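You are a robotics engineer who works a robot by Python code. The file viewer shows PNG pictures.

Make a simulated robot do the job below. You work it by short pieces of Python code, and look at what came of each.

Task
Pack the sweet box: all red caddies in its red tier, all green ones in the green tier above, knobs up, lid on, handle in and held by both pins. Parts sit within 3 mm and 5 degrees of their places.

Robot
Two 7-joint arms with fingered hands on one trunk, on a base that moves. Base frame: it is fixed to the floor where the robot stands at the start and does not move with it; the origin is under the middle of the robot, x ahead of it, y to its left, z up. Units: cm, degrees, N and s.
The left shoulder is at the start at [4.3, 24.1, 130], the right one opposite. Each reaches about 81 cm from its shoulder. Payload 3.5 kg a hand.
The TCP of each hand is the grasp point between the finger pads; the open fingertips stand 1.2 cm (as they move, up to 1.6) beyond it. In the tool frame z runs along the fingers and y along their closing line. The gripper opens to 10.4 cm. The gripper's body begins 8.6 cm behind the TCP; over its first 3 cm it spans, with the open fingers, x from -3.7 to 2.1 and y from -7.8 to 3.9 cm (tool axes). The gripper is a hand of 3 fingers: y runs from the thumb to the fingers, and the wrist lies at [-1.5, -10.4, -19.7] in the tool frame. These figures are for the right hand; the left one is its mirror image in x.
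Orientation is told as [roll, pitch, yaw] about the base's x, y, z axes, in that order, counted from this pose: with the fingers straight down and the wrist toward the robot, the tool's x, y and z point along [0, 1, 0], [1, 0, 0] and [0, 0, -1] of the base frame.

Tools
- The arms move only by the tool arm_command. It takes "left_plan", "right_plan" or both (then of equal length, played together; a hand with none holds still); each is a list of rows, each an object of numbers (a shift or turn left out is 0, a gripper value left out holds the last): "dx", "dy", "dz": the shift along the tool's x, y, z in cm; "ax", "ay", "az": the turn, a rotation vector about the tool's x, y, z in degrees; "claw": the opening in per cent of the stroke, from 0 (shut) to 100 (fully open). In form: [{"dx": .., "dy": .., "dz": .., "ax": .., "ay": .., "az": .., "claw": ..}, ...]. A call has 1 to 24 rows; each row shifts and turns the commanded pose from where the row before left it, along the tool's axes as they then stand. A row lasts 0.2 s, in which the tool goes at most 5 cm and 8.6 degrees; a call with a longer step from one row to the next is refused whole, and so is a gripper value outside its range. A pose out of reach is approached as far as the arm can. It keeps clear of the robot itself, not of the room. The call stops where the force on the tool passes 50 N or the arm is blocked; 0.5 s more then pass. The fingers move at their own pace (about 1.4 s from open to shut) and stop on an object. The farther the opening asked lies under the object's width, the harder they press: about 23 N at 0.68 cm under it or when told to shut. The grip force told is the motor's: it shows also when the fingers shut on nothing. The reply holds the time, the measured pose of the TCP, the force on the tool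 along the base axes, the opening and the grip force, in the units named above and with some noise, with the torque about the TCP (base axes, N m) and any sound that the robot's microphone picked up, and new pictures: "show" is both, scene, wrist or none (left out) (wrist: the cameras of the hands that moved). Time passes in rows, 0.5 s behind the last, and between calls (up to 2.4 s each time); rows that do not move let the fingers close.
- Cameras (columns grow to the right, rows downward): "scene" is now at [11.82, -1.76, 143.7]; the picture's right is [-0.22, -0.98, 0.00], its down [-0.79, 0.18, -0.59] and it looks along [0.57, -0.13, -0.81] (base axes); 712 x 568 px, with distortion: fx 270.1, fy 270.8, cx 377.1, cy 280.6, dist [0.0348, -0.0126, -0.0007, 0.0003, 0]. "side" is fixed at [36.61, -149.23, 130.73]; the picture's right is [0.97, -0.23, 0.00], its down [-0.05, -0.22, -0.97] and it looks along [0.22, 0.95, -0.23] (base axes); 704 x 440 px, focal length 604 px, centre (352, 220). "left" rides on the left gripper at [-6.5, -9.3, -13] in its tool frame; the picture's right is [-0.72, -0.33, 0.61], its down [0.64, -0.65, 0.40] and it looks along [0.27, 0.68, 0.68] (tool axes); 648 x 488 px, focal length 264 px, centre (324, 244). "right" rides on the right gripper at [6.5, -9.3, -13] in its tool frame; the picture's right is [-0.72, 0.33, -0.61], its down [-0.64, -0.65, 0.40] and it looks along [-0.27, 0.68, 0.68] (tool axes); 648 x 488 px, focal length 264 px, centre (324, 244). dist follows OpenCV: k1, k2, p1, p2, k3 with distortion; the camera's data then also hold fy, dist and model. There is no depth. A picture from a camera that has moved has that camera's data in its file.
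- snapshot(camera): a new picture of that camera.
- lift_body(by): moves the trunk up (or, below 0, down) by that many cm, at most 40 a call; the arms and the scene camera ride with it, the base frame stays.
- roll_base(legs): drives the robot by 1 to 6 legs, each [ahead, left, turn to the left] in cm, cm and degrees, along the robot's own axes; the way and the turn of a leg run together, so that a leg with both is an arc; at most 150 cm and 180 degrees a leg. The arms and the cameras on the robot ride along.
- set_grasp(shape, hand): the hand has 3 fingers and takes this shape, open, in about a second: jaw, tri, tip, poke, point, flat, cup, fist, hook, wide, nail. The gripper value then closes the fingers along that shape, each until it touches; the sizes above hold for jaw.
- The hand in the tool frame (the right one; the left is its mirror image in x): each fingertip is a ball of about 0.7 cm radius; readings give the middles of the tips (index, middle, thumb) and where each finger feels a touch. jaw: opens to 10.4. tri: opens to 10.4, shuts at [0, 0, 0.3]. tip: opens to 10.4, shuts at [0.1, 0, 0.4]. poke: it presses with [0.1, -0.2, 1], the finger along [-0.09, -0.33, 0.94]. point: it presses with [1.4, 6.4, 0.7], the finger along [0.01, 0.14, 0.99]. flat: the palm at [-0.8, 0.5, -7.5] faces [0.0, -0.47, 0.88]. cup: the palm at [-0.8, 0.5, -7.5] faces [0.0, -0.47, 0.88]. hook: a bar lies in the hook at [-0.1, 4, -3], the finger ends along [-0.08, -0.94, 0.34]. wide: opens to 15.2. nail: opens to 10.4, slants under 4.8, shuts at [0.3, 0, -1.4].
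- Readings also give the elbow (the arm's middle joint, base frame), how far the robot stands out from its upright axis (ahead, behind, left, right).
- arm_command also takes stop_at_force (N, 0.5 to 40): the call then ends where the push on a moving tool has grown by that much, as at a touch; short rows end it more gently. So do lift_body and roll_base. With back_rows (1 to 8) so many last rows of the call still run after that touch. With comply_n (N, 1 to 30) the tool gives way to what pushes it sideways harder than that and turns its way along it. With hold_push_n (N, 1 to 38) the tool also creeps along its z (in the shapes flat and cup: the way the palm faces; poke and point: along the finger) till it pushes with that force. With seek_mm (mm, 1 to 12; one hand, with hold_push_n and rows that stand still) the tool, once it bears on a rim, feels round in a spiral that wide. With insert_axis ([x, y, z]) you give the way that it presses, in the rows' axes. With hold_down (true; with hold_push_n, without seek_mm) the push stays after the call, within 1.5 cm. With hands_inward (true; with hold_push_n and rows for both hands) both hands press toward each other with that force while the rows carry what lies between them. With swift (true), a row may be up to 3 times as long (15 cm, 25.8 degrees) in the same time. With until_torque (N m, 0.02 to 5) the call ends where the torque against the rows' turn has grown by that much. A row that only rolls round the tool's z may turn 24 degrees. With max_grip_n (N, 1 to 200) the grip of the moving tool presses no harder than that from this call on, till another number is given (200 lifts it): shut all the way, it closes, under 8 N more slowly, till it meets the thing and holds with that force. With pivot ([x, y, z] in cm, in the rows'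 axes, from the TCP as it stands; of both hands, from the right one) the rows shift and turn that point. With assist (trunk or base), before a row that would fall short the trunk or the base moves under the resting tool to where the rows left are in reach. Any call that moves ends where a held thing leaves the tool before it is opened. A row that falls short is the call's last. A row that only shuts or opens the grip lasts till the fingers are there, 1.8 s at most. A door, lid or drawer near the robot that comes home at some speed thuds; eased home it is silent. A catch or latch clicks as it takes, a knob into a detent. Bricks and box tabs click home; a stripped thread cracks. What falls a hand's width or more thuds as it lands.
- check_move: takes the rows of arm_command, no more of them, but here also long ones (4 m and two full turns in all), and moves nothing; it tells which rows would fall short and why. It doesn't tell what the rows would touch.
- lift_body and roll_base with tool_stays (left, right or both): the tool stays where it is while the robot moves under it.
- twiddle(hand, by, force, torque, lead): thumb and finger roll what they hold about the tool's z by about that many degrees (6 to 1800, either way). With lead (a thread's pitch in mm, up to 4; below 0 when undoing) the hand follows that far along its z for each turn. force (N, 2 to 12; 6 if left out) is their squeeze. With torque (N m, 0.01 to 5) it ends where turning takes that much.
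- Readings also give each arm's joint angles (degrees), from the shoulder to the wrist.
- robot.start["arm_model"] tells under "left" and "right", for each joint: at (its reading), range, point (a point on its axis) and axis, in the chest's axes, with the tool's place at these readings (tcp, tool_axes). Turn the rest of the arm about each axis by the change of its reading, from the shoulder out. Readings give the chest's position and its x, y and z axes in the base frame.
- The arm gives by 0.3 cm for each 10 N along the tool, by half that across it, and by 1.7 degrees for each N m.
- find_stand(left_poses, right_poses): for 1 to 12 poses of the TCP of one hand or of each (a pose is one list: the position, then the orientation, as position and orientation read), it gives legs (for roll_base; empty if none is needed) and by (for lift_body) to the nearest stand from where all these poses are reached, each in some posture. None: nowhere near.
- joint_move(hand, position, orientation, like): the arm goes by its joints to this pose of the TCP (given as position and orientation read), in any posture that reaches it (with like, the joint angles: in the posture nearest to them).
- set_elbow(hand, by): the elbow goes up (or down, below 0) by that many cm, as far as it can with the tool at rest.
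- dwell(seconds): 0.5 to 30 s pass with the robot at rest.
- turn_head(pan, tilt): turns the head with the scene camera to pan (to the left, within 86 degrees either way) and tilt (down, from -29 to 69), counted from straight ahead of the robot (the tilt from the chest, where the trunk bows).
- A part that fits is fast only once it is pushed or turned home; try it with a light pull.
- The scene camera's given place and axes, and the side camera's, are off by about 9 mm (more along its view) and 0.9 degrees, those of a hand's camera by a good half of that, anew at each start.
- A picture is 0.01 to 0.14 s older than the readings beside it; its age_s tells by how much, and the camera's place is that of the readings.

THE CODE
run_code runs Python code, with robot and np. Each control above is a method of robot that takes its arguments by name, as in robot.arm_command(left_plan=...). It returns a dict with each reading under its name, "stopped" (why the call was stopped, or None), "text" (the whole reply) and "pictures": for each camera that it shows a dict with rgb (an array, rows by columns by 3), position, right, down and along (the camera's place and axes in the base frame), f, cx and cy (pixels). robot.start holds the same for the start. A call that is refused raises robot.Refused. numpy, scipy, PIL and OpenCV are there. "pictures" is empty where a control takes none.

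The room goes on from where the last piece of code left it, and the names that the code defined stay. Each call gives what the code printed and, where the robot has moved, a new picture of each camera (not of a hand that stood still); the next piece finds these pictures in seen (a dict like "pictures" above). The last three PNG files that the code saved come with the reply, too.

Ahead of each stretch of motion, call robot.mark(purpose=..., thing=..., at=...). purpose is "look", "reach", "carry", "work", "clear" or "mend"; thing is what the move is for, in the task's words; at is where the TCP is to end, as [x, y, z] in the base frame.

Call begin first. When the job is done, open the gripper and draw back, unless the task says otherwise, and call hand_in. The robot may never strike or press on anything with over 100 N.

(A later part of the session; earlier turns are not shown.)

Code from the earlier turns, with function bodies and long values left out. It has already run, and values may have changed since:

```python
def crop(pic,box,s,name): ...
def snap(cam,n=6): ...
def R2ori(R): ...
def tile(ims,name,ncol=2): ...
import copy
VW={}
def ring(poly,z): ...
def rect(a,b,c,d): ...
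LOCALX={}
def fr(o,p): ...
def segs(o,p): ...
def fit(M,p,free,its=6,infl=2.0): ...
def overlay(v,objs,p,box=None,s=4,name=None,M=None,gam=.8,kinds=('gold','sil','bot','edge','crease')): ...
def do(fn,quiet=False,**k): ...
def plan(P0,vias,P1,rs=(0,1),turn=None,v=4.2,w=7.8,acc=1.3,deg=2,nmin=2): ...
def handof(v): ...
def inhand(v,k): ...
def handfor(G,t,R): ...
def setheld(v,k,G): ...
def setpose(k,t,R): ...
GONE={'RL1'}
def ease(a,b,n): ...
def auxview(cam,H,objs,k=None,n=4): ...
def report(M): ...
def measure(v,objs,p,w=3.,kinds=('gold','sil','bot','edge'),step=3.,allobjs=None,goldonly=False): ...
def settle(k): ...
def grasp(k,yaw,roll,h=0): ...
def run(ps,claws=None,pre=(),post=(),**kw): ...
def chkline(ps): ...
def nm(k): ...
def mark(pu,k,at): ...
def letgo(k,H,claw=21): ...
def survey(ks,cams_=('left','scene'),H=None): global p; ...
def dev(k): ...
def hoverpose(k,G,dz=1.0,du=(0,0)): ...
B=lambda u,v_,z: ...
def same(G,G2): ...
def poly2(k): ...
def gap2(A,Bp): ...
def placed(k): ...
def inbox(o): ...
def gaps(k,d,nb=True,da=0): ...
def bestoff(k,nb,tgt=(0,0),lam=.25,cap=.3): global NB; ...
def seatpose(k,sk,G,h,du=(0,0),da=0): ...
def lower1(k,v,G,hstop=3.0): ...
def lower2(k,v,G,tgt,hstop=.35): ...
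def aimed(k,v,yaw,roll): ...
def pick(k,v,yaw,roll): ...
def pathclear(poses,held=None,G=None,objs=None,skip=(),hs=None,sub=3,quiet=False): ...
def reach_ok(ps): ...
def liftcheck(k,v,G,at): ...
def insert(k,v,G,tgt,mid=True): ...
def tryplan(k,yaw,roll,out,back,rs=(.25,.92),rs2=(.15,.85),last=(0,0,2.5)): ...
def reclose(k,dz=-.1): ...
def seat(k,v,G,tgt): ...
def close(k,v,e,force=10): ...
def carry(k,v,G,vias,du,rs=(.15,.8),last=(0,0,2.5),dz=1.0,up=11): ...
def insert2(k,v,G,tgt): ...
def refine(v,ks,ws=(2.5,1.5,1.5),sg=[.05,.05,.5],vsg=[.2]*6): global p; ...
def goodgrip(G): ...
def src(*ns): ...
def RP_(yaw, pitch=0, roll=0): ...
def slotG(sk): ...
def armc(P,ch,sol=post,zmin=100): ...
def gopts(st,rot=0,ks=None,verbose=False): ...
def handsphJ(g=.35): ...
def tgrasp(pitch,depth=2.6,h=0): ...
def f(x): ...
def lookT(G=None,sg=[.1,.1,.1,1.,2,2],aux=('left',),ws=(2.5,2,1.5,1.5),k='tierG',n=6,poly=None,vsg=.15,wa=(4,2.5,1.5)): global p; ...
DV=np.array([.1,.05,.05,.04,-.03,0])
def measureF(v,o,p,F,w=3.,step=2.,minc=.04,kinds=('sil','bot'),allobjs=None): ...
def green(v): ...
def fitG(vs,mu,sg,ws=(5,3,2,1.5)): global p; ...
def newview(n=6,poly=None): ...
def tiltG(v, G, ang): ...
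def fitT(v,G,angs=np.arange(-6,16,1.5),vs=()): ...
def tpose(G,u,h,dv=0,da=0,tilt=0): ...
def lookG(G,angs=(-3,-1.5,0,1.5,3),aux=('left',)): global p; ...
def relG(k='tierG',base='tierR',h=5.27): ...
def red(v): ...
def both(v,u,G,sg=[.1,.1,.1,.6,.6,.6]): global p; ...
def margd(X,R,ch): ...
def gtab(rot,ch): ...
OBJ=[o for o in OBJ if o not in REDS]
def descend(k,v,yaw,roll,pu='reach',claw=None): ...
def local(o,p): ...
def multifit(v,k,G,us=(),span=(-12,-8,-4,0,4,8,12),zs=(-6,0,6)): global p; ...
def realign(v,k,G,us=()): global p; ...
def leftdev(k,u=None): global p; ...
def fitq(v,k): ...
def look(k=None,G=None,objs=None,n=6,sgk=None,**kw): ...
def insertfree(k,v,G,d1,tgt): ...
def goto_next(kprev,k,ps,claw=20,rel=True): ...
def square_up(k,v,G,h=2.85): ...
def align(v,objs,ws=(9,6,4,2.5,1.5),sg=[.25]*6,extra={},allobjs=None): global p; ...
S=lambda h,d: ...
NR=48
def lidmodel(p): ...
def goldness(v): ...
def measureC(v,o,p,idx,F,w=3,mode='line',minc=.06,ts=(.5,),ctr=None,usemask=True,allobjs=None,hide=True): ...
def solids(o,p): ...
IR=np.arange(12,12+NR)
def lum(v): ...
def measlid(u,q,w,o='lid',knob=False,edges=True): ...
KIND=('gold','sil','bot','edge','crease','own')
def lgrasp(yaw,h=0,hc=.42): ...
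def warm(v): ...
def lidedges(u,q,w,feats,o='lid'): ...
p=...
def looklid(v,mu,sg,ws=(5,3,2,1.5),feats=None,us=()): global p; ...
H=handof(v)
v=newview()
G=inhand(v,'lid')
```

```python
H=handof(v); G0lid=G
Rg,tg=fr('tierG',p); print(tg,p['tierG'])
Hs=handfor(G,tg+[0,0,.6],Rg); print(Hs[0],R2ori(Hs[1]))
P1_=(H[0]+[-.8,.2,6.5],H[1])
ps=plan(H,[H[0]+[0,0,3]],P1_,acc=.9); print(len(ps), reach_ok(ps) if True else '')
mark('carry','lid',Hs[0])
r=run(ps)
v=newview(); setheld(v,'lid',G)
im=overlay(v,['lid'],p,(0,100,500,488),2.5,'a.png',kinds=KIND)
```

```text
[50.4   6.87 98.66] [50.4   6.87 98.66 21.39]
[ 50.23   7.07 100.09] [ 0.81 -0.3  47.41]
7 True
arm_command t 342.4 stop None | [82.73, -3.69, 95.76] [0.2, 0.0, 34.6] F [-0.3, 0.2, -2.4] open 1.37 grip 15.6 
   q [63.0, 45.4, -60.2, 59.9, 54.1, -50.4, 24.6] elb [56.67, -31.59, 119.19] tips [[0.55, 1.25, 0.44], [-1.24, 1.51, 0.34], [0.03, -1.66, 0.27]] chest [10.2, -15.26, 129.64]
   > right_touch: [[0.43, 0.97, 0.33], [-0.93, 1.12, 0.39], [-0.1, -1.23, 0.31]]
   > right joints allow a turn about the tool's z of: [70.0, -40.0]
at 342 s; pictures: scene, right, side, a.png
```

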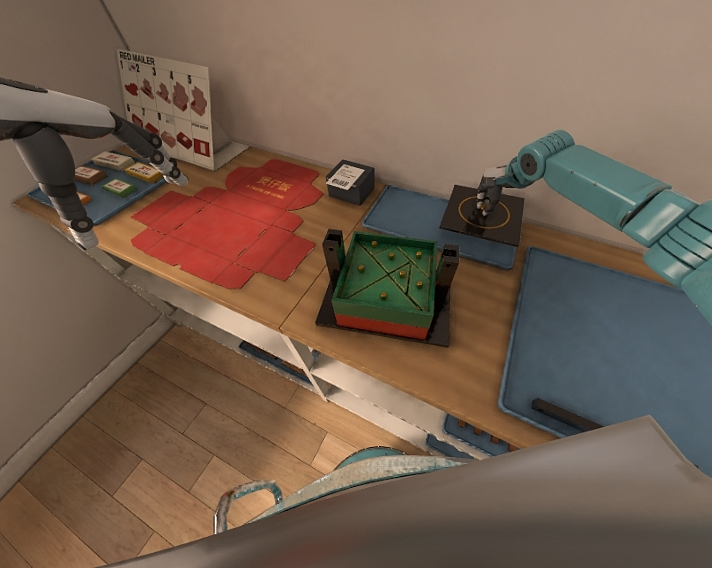

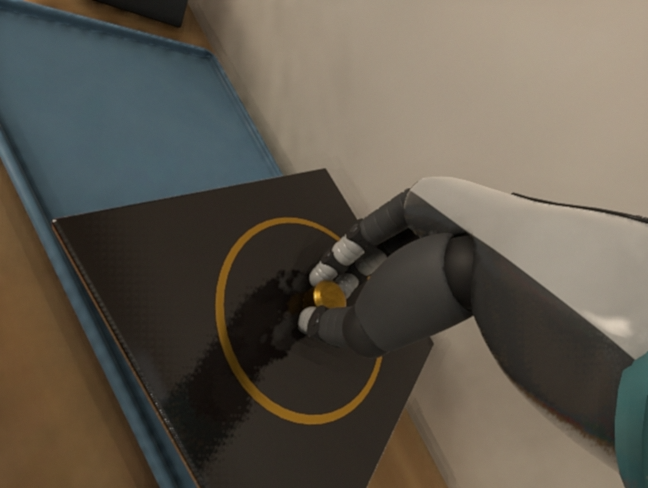

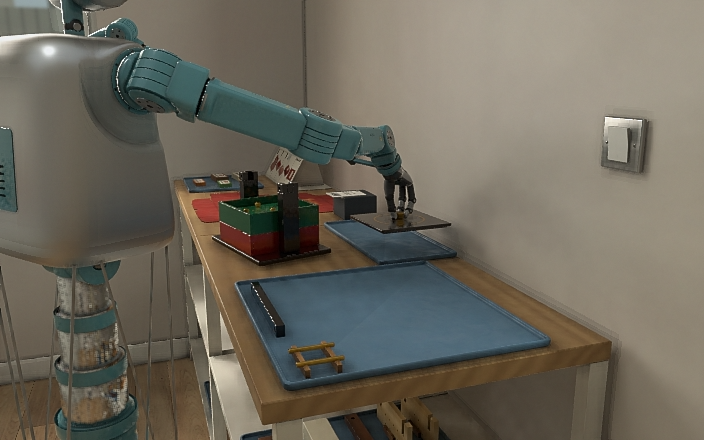

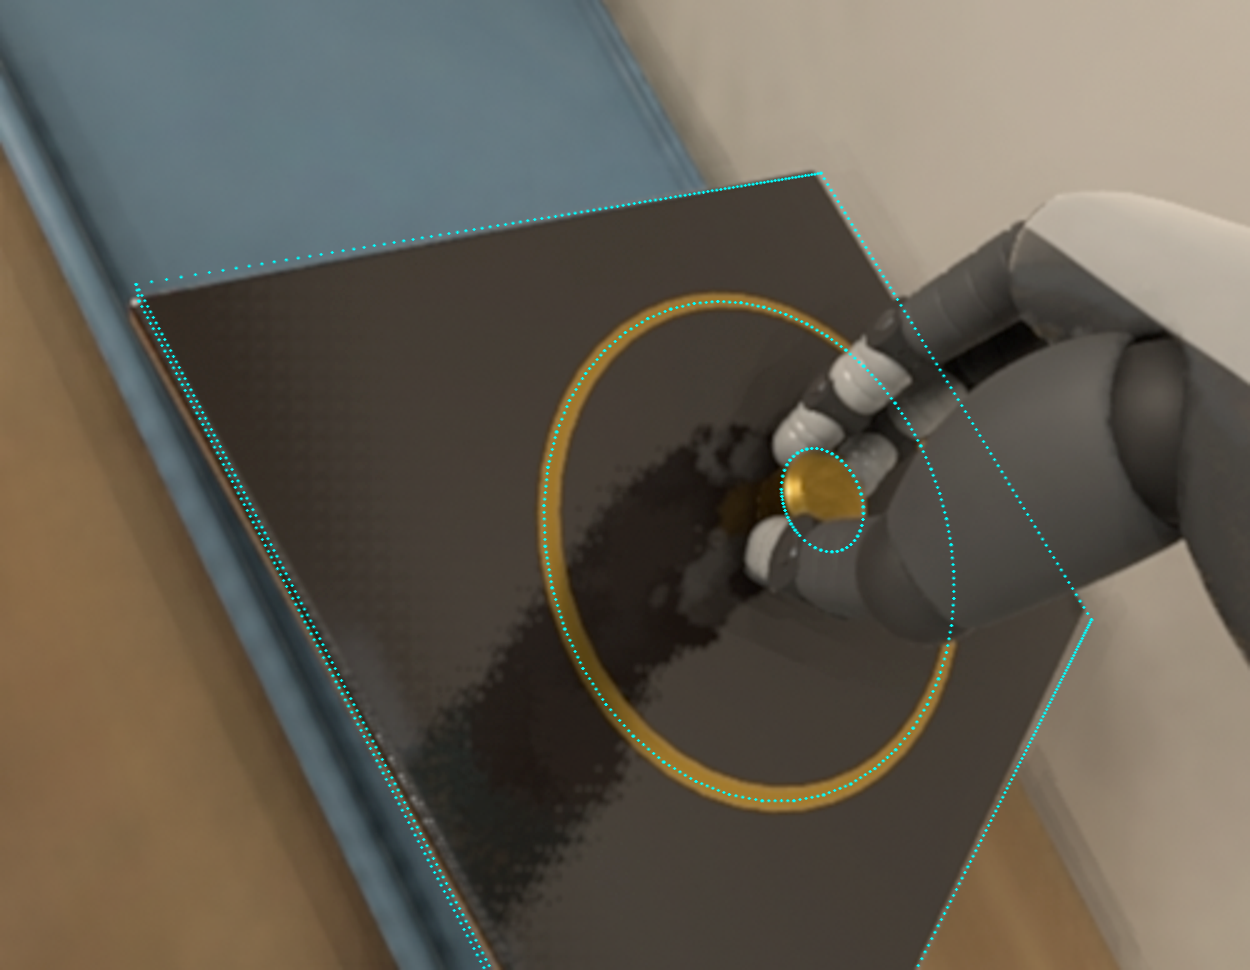

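```python
M=looklid(v,p['lid'].copy(),[.2,.2,.2,3,3,3],ws=(9,6,3,2,1.5))
G=inhand(v,'lid'); print(G[0])
im=overlay(v,['lid'],p,(0,100,500,488),2.5,'a.png',kinds=KIND)
sp=snap('side',12); crop(sp,(340,190,470,250),9,'b.png')
crop(VW[v].pic,(40,200,200,420),5,'c.png')
```

```text
r239/lid:0+22g/0.73 r239/lid:0+12g/0.47 r239/lid:0+39g/0.17 r239/lid:0+26g/0.17
    lid [82.97 -3.84 95.19 10.06 -2.02 -0.7 ] sd [0.01 0.02 0.03 0.07 0.33 0.16] in hand [-0.19 -0.05  0.81]
[-0.19 -0.05  0.81]
at 342 s; pictures: a.png, b.png, c.png
```

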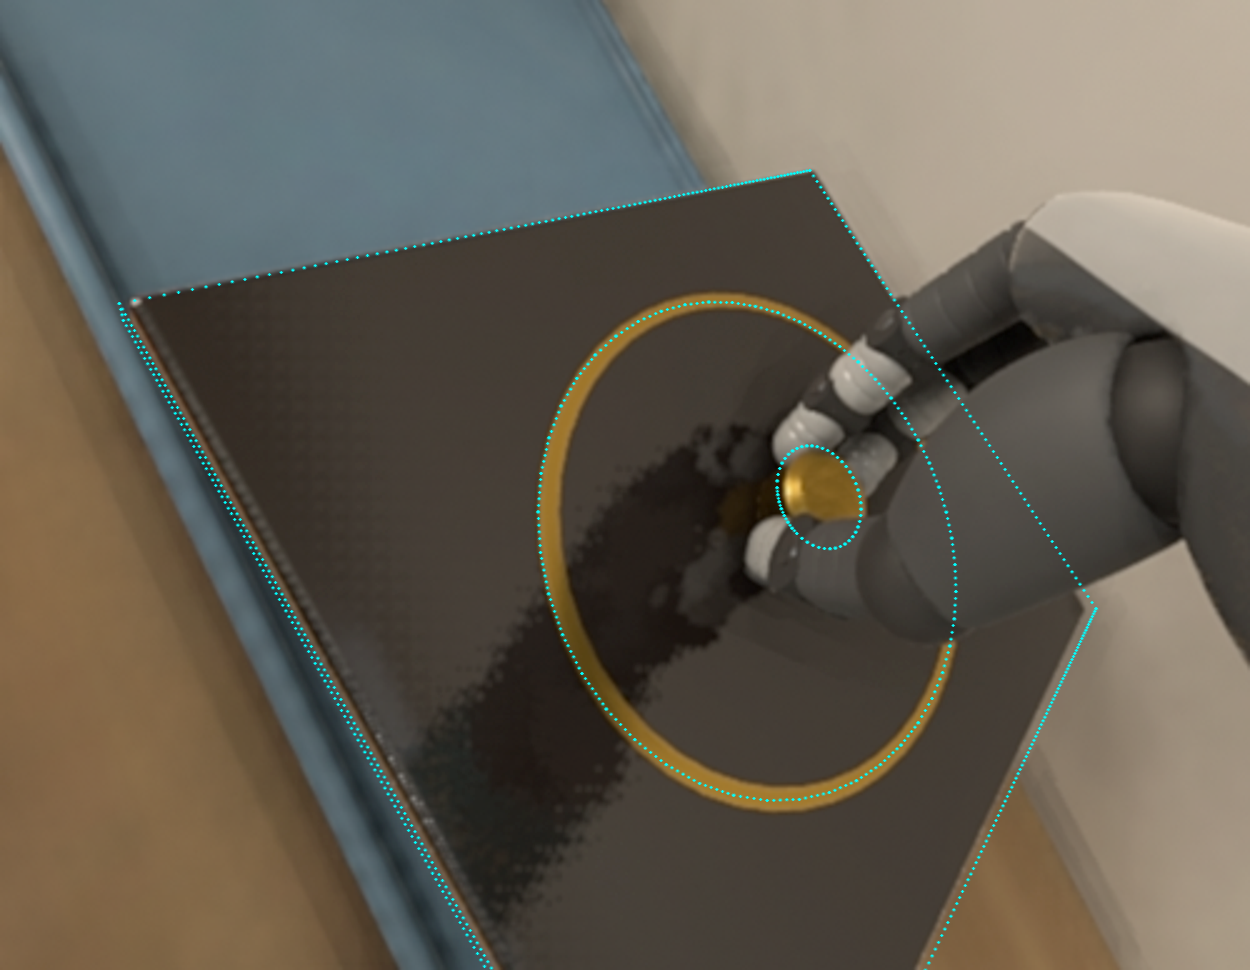

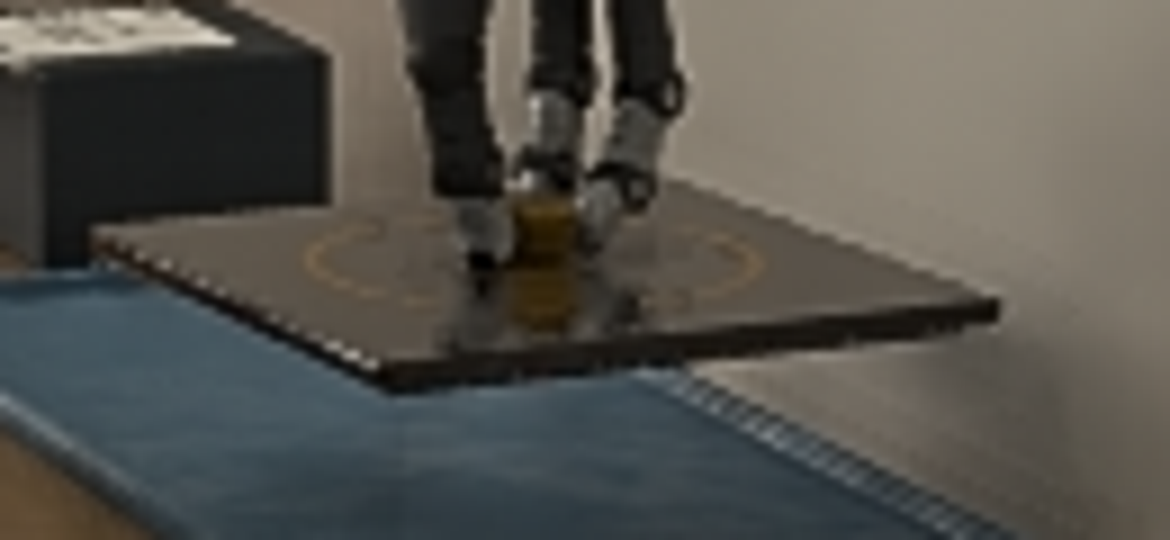

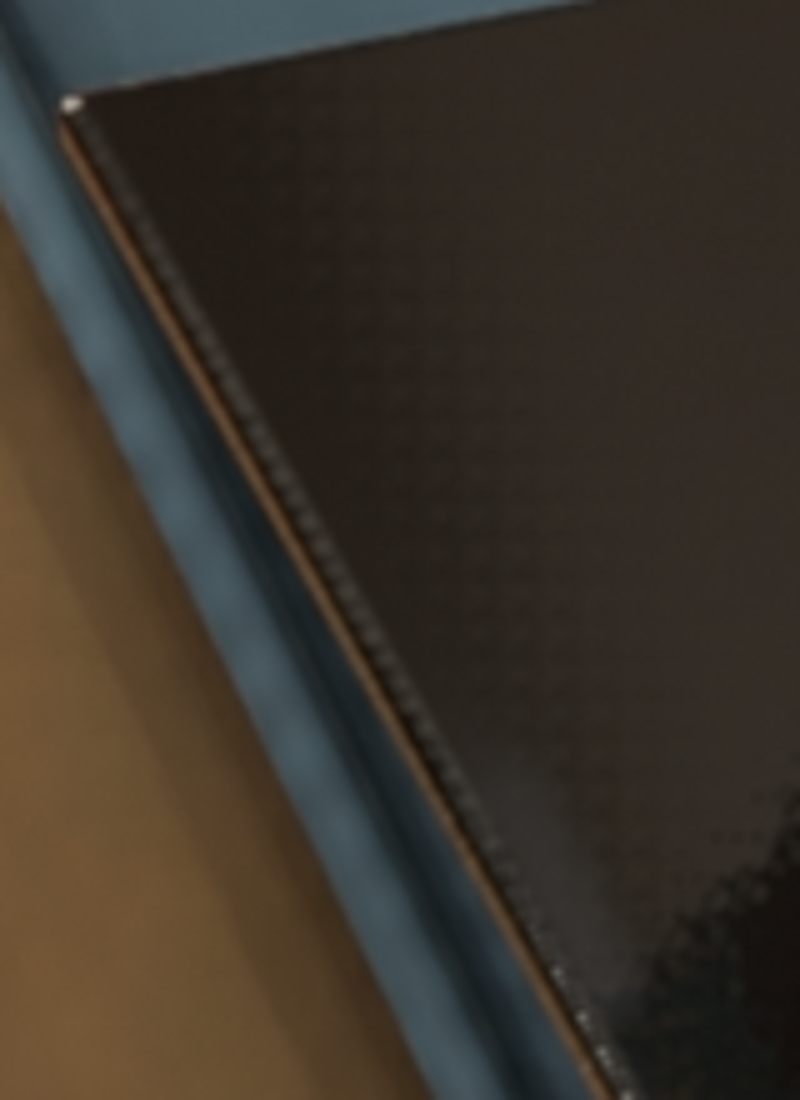

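```python
S_=segs('lid',p); R_,t_=fr('lid',p); print(np.round((S_[:12]-t_)@R_,2).reshape(12,6))
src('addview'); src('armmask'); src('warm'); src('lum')
print([k for k in VW if VW[k].cam in('side','scene')][-8:])
```

```text
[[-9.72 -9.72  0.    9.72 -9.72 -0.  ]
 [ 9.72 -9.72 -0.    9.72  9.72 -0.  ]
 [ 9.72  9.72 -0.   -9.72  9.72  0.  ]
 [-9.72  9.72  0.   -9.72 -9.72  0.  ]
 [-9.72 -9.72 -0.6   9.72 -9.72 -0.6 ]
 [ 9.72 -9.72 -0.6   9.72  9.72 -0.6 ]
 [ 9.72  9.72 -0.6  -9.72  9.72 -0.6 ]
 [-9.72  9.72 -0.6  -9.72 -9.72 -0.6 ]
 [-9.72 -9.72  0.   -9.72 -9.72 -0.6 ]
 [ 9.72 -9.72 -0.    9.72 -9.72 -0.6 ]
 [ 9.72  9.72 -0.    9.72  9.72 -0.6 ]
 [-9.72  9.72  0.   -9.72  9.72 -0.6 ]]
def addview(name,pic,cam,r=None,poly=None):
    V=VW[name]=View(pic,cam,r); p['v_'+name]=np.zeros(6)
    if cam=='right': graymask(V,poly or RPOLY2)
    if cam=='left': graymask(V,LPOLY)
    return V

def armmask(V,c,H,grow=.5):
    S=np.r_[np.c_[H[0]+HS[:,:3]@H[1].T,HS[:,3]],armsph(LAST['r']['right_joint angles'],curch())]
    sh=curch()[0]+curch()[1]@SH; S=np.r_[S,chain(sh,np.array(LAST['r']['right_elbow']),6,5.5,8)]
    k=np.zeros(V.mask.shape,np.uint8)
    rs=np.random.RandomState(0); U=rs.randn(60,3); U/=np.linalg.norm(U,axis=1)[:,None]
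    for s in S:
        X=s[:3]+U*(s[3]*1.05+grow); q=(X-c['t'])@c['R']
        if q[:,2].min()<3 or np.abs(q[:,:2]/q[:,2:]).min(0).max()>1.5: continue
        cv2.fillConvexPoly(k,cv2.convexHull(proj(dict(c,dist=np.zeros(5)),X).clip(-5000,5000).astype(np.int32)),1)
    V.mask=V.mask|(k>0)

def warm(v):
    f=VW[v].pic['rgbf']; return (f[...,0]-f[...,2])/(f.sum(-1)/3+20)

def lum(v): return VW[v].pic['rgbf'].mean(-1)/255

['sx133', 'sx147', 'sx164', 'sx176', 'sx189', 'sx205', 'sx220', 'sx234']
at 342 s; pictures: none, as the robot has not moved
```

```python
setheld(v,'lid',G0lid); p['lid'][3]+=1.3
def looklid2(v,mu,sg,ws,feats,ex={}):
    global p
    for w in ws:
        M=measureC(v,'lid',p,IR,goldness(v),w)+lidedges(v,p,w,feats)
        p,SD=fit(M,p,{'lid':(mu,sg),**ex})
    report(M); print('    lid',p['lid'],'sd',SD['lid'],'in hand',inhand(v,'lid')[0],p['ldim']); return M
L_=-lum(v)
M=looklid2(v,p['lid'].copy(),[.2,.2,.2,3,3,3],(4,3,2,1.5),{0:L_,1:L_,2:L_,7:warm(v)})
M=looklid2(v,p['lid'].copy(),[.2,.2,.2,3,3,3],(2,1.5),{0:L_,1:L_,2:L_,7:warm(v)},{'ldim':(p['ldim'].copy(),[0,0,.2,0,0])})
H=handof(v); u=auxview('side',H,OBJ,'lid',n=12); VW[u].mask[:]=False
q=copy.deepcopy(p)
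for w in (3,2,1.5,1.5):
    Ms=measure(u,['lid'],q,w,kinds=('sil','bot','crease','edge'),allobjs=OBJ); q,SD=fit(Ms,q,{'lid':(p['lid'],[.5,.5,.5,.3,1.5,1.5]),'ldim':(p['ldim'],[0,.3,0,0,0])})
report(Ms); print(q['lid'],q['ldim'],SD['lid'],SD['ldim'])
overlay(u,['lid'],q,(340,190,470,250),9,'b.png',kinds=KIND)
im=overlay(v,['lid'],p,(0,100,500,488),2.5,'a.png',kinds=KIND)
```

```text
r239/lid:0+26g/1.00 r239/lid:0+24g/0.18 r239/lid:0+12g/0.05 r239/lid:0+40g/0.16 r239/lid:0+26g/0.19
    lid [83.06 -3.97 95.08 10.3   0.14  0.43] sd [0.   0.01 0.01 0.05 0.11 0.11] in hand [-0.35 -0.05  0.92] [9.72 0.6  6.39 1.32 1.5 ]
    r239/lid:0+27g/0.94 r239/lid:0+24g/0.17 r239/lid:0+12g/0.06 r239/lid:0+40g/0.16 r239/lid:0+26g/0.19
    lid [83.06 -3.97 95.07 10.3   0.12  0.42] sd [0.   0.01 0.01 0.05 0.11 0.11] in hand [-0.34 -0.05  0.92] [9.72 0.6  6.39 1.32 1.5 ]
    sx240/lid:91+0g/0.61
[83.   -3.94 95.06 10.28 -0.88  0.24] [9.72 0.81 6.39 1.32 1.5 ] [0.2  0.46 0.12 0.29 0.3  0.31] [0.   0.08 0.   0.   0.  ]
at 342 s; pictures: b.png, a.png
```

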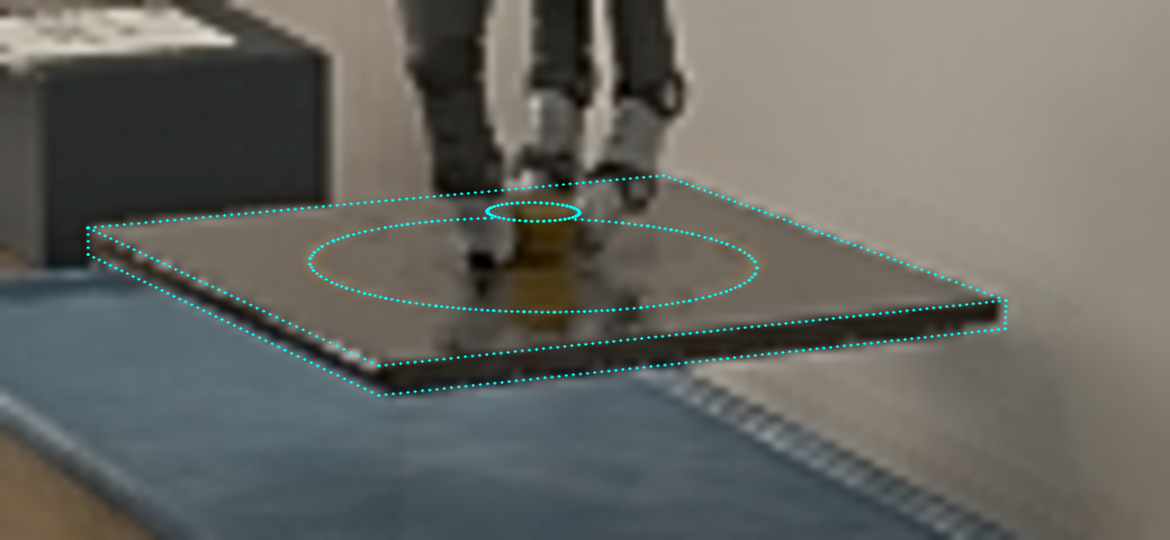

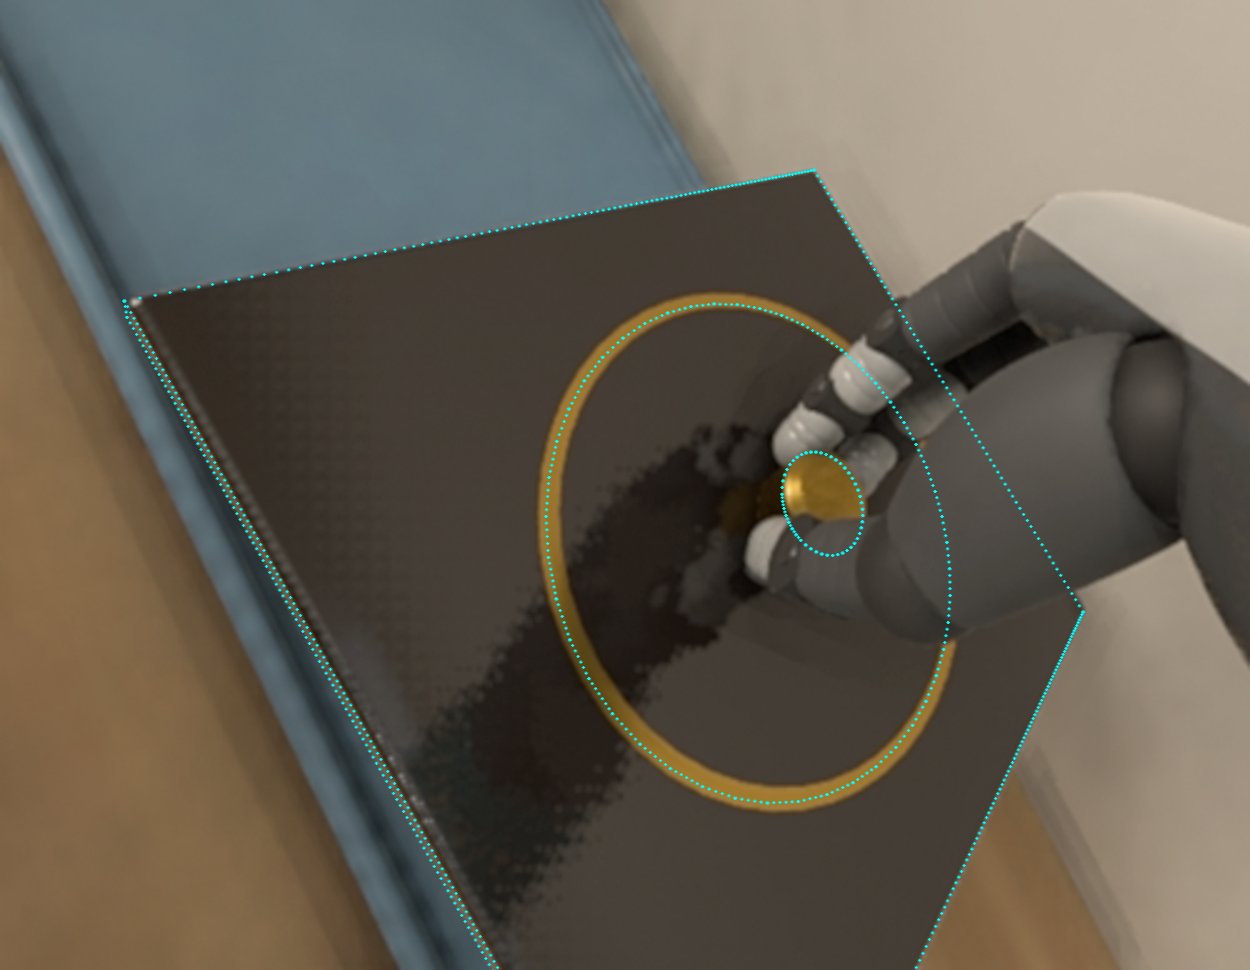

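```python
def lidmodel(p):
    a,th,rr,rk,hk,zr=p['ldim'][:6]; an=np.linspace(0,2*np.pi,NR,endpoint=False); C=np.c_[np.cos(an),np.sin(an)]/np.cos(np.pi/NR)
    return [(rect(-a,a,-a,a),-th,0)],np.r_[ring(rr*C,zr),ring(rk*C,hk)],'own'
LOCALX['lid']=lidmodel
p['ldim']=np.array([9.72,.72,6.39,1.2,1.7,.1])
M=looklid2(v,p['lid'].copy(),[.2,.2,.2,3,3,3],(2,1.5,1.5),{0:L_,1:L_,2:L_,7:warm(v)},{'ldim':(p['ldim'].copy(),[0,0,.2,0,0,.3])})
im=overlay(v,['lid'],p,(0,100,500,488),2.5,'a.png',kinds=KIND)
G=inhand(v,'lid')
```

```text
r239/lid:0+33g/0.06 r239/lid:0+24g/0.05 r239/lid:0+12g/0.31 r239/lid:0+40g/0.24 r239/lid:0+26g/0.23
    lid [83.07 -3.91 95.05 10.24 -0.29  0.14] sd [0.01 0.01 0.01 0.06 0.09 0.1 ] in hand [-0.3  -0.01  0.95] [9.72 0.72 6.37 1.2  1.7  0.21]
at 342 s; pictures: a.png
```

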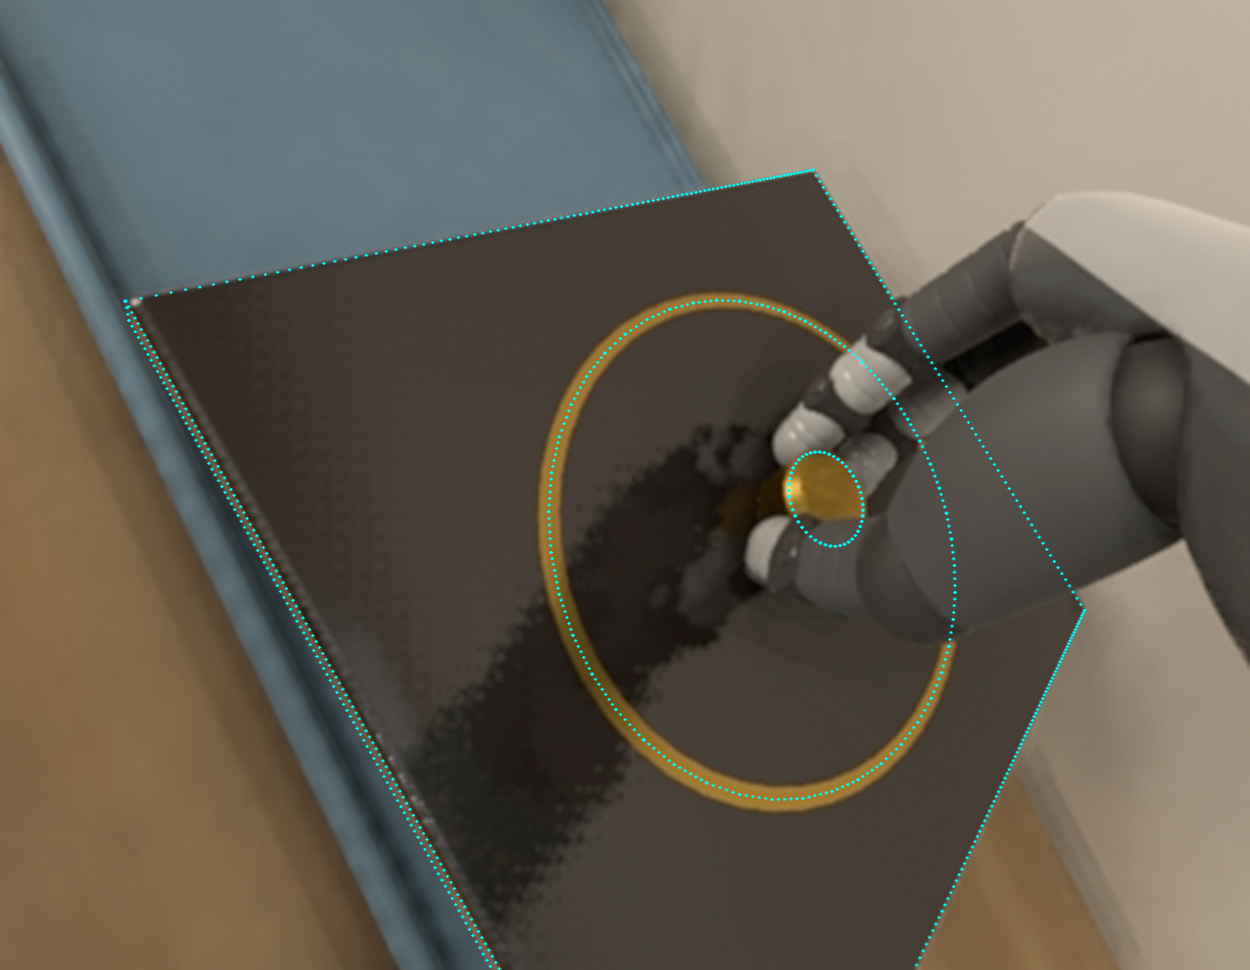

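```python
H=handof(v); Rg,tg=fr('tierG',p)
# target between tier's and base's pose
LT=tg+[0,0,.72]
Hh=handfor(G,np.r_[LT[:2],107.9],Rg)
ps=plan(H,[H[0]+[-5,1.5,12],Hh[0]+[10,-1,2.8],Hh[0]+[1,0,1.6]],Hh,rs=(0.05,.8),v=4.0,acc=.9)
print(len(ps)); pathclear(ps,'lid',G,OBJ); print(reach_ok(ps)); 
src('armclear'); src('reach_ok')
print(np.round([x[0] for x in ps],1))
```

```text
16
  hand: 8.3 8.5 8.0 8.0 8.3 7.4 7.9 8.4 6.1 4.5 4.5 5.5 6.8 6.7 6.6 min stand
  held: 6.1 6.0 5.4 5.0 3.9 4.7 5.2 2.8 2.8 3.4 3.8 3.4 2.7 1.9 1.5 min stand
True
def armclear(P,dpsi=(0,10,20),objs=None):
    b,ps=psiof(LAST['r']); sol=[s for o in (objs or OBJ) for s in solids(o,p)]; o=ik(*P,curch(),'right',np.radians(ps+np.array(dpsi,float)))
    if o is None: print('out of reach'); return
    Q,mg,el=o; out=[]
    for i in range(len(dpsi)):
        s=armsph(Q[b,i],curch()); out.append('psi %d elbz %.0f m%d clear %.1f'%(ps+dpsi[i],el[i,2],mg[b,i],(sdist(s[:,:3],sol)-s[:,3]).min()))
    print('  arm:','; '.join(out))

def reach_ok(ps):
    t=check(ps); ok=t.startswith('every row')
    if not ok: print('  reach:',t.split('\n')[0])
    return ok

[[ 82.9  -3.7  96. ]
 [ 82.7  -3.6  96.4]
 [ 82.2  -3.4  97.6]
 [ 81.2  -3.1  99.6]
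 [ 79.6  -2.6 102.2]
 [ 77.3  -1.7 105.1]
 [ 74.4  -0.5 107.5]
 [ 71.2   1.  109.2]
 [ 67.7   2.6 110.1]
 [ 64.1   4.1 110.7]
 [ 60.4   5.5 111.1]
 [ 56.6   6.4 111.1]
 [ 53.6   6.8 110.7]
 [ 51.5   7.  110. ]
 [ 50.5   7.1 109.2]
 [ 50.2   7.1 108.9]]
at 342 s; pictures: scene, side
```

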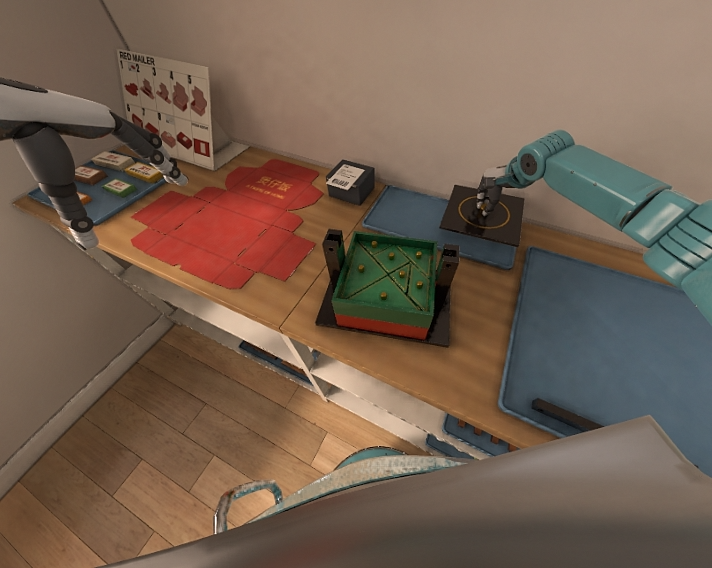

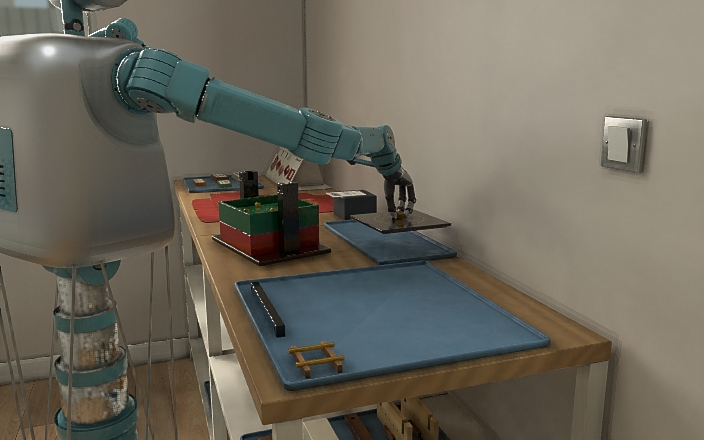

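```python
mark('carry','lid',handfor(G,LT,Rg)[0])
r=run(ps)
v=newview(); setheld(v,'lid',G)
im=overlay(v,OBJ,p,(0,100,500,488),2.5,'a.png',kinds=KIND)
```

```text
arm_command t 345.7 stop None | [50.05, 7.17, 108.53] [0.2, -0.2, 46.0] F [1.5, 0.2, -3.4] open 1.36 grip 16.2 
   q [70.4, 34.9, -66.1, 120.5, 41.7, -96.7, 69.4] elb [56.16, -25.53, 120.1] tips [[0.66, 1.26, 0.36], [-1.24, 1.51, 0.34], [0.03, -1.66, 0.27]] chest [10.18, -15.26, 129.66]
   > right_touch: [[0.4, 0.91, 0.39], [-0.97, 1.08, 0.35], [-0.1, -1.19, 0.33]]
   > right joints allow a turn about the tool's z of: [110.0, -220.0]
at 346 s; pictures: scene, right, side, a.png
```

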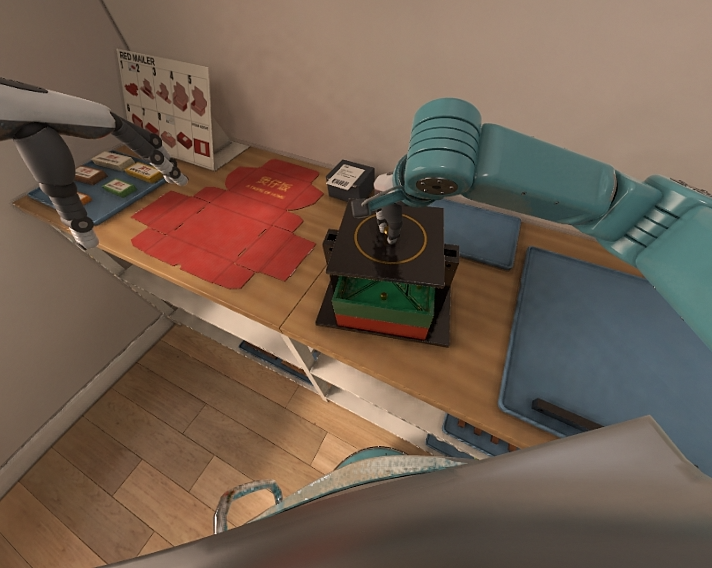

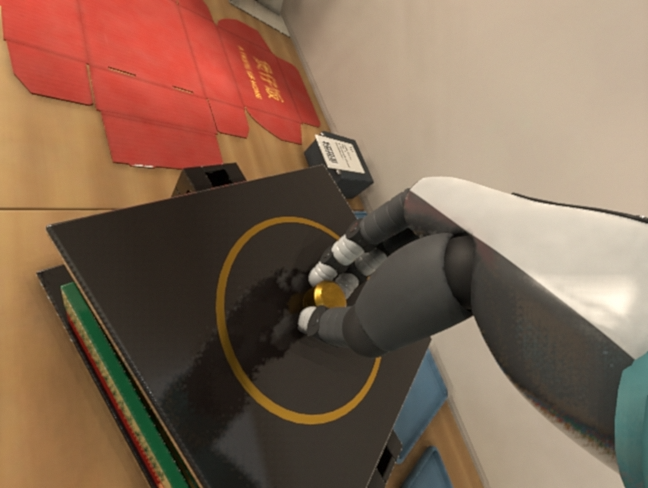

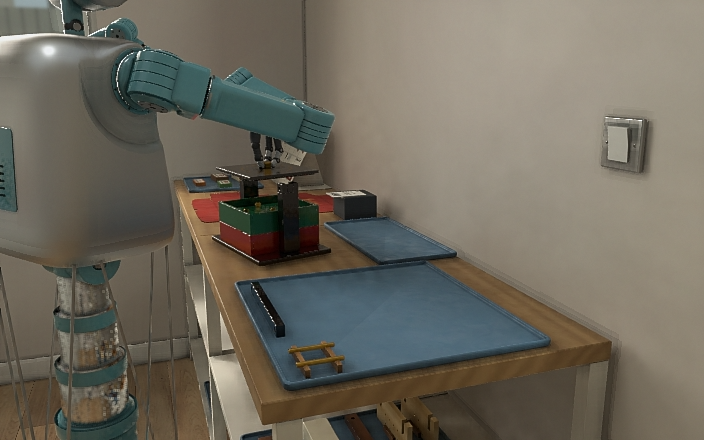

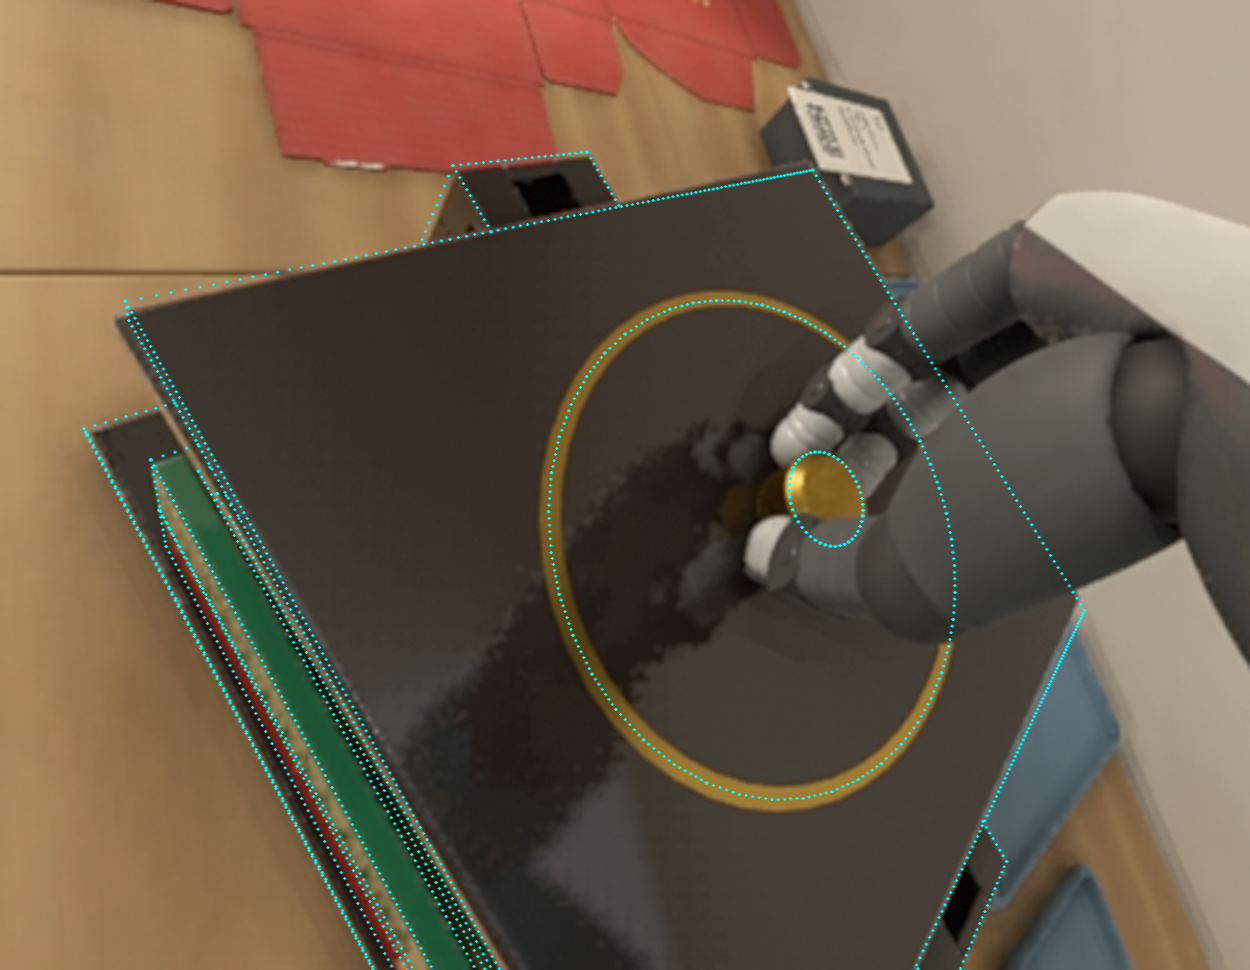

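```python
p['lid'][3]+=2
BOXO=['tierR','stand','tierG']
L_=-lum(v)
M=looklid2(v,p['lid'].copy(),[.2,.2,.2,3,3,3],(5,3,2,1.5),{0:L_,2:L_})
for w in (2.5,1.5,1.5):
    Gt=inhand(v,'lid'); M=measure(v,['stand'],p,w,allobjs=OBJ)+measureF(v,'tierG',p,green(v),w,minc=.05); p,SD=fit(M,p,{'v_'+v:(DV,[.12]*6)}); setheld(v,'lid',Gt)
report(M); print(p['v_'+v],DV,p['lid'])
H=handof(v); us=[auxview(c,H,OBJ,'lid',n=6) for c in ('left','scene','side')]
im=overlay(v,OBJ,p,(0,100,500,488),2.5,'a.png',kinds=KIND)
overlay(us[0],OBJ,p,None,5,'b.png',kinds=KIND); tile([overlay(us[1],OBJ,p,None,5,kinds=KIND),overlay(us[2],OBJ,p,None,6,kinds=KIND)],'c.png')
```

```text
r241/lid:0+33g/0.16 r241/lid:0+24g/0.11 r241/lid:0+38g/0.12
    lid [ 50.46   6.83 107.54  23.05   0.86   0.35] sd [0.01 0.01 0.01 0.08 0.12 0.12] in hand [-0.31  0.    0.97] [9.72 0.72 6.37 1.2  1.7  0.21]
    r241/stand:57+0g/0.35 r241/tierG:103+0g/0.09
[ 0.14 -0.06  0.01  0.1  -0.05  0.05] [ 0.1   0.05  0.05  0.04 -0.03  0.  ] [ 50.45   6.93 107.64  23.06   0.93   0.37]
at 346 s; pictures: a.png, b.png, c.png
```

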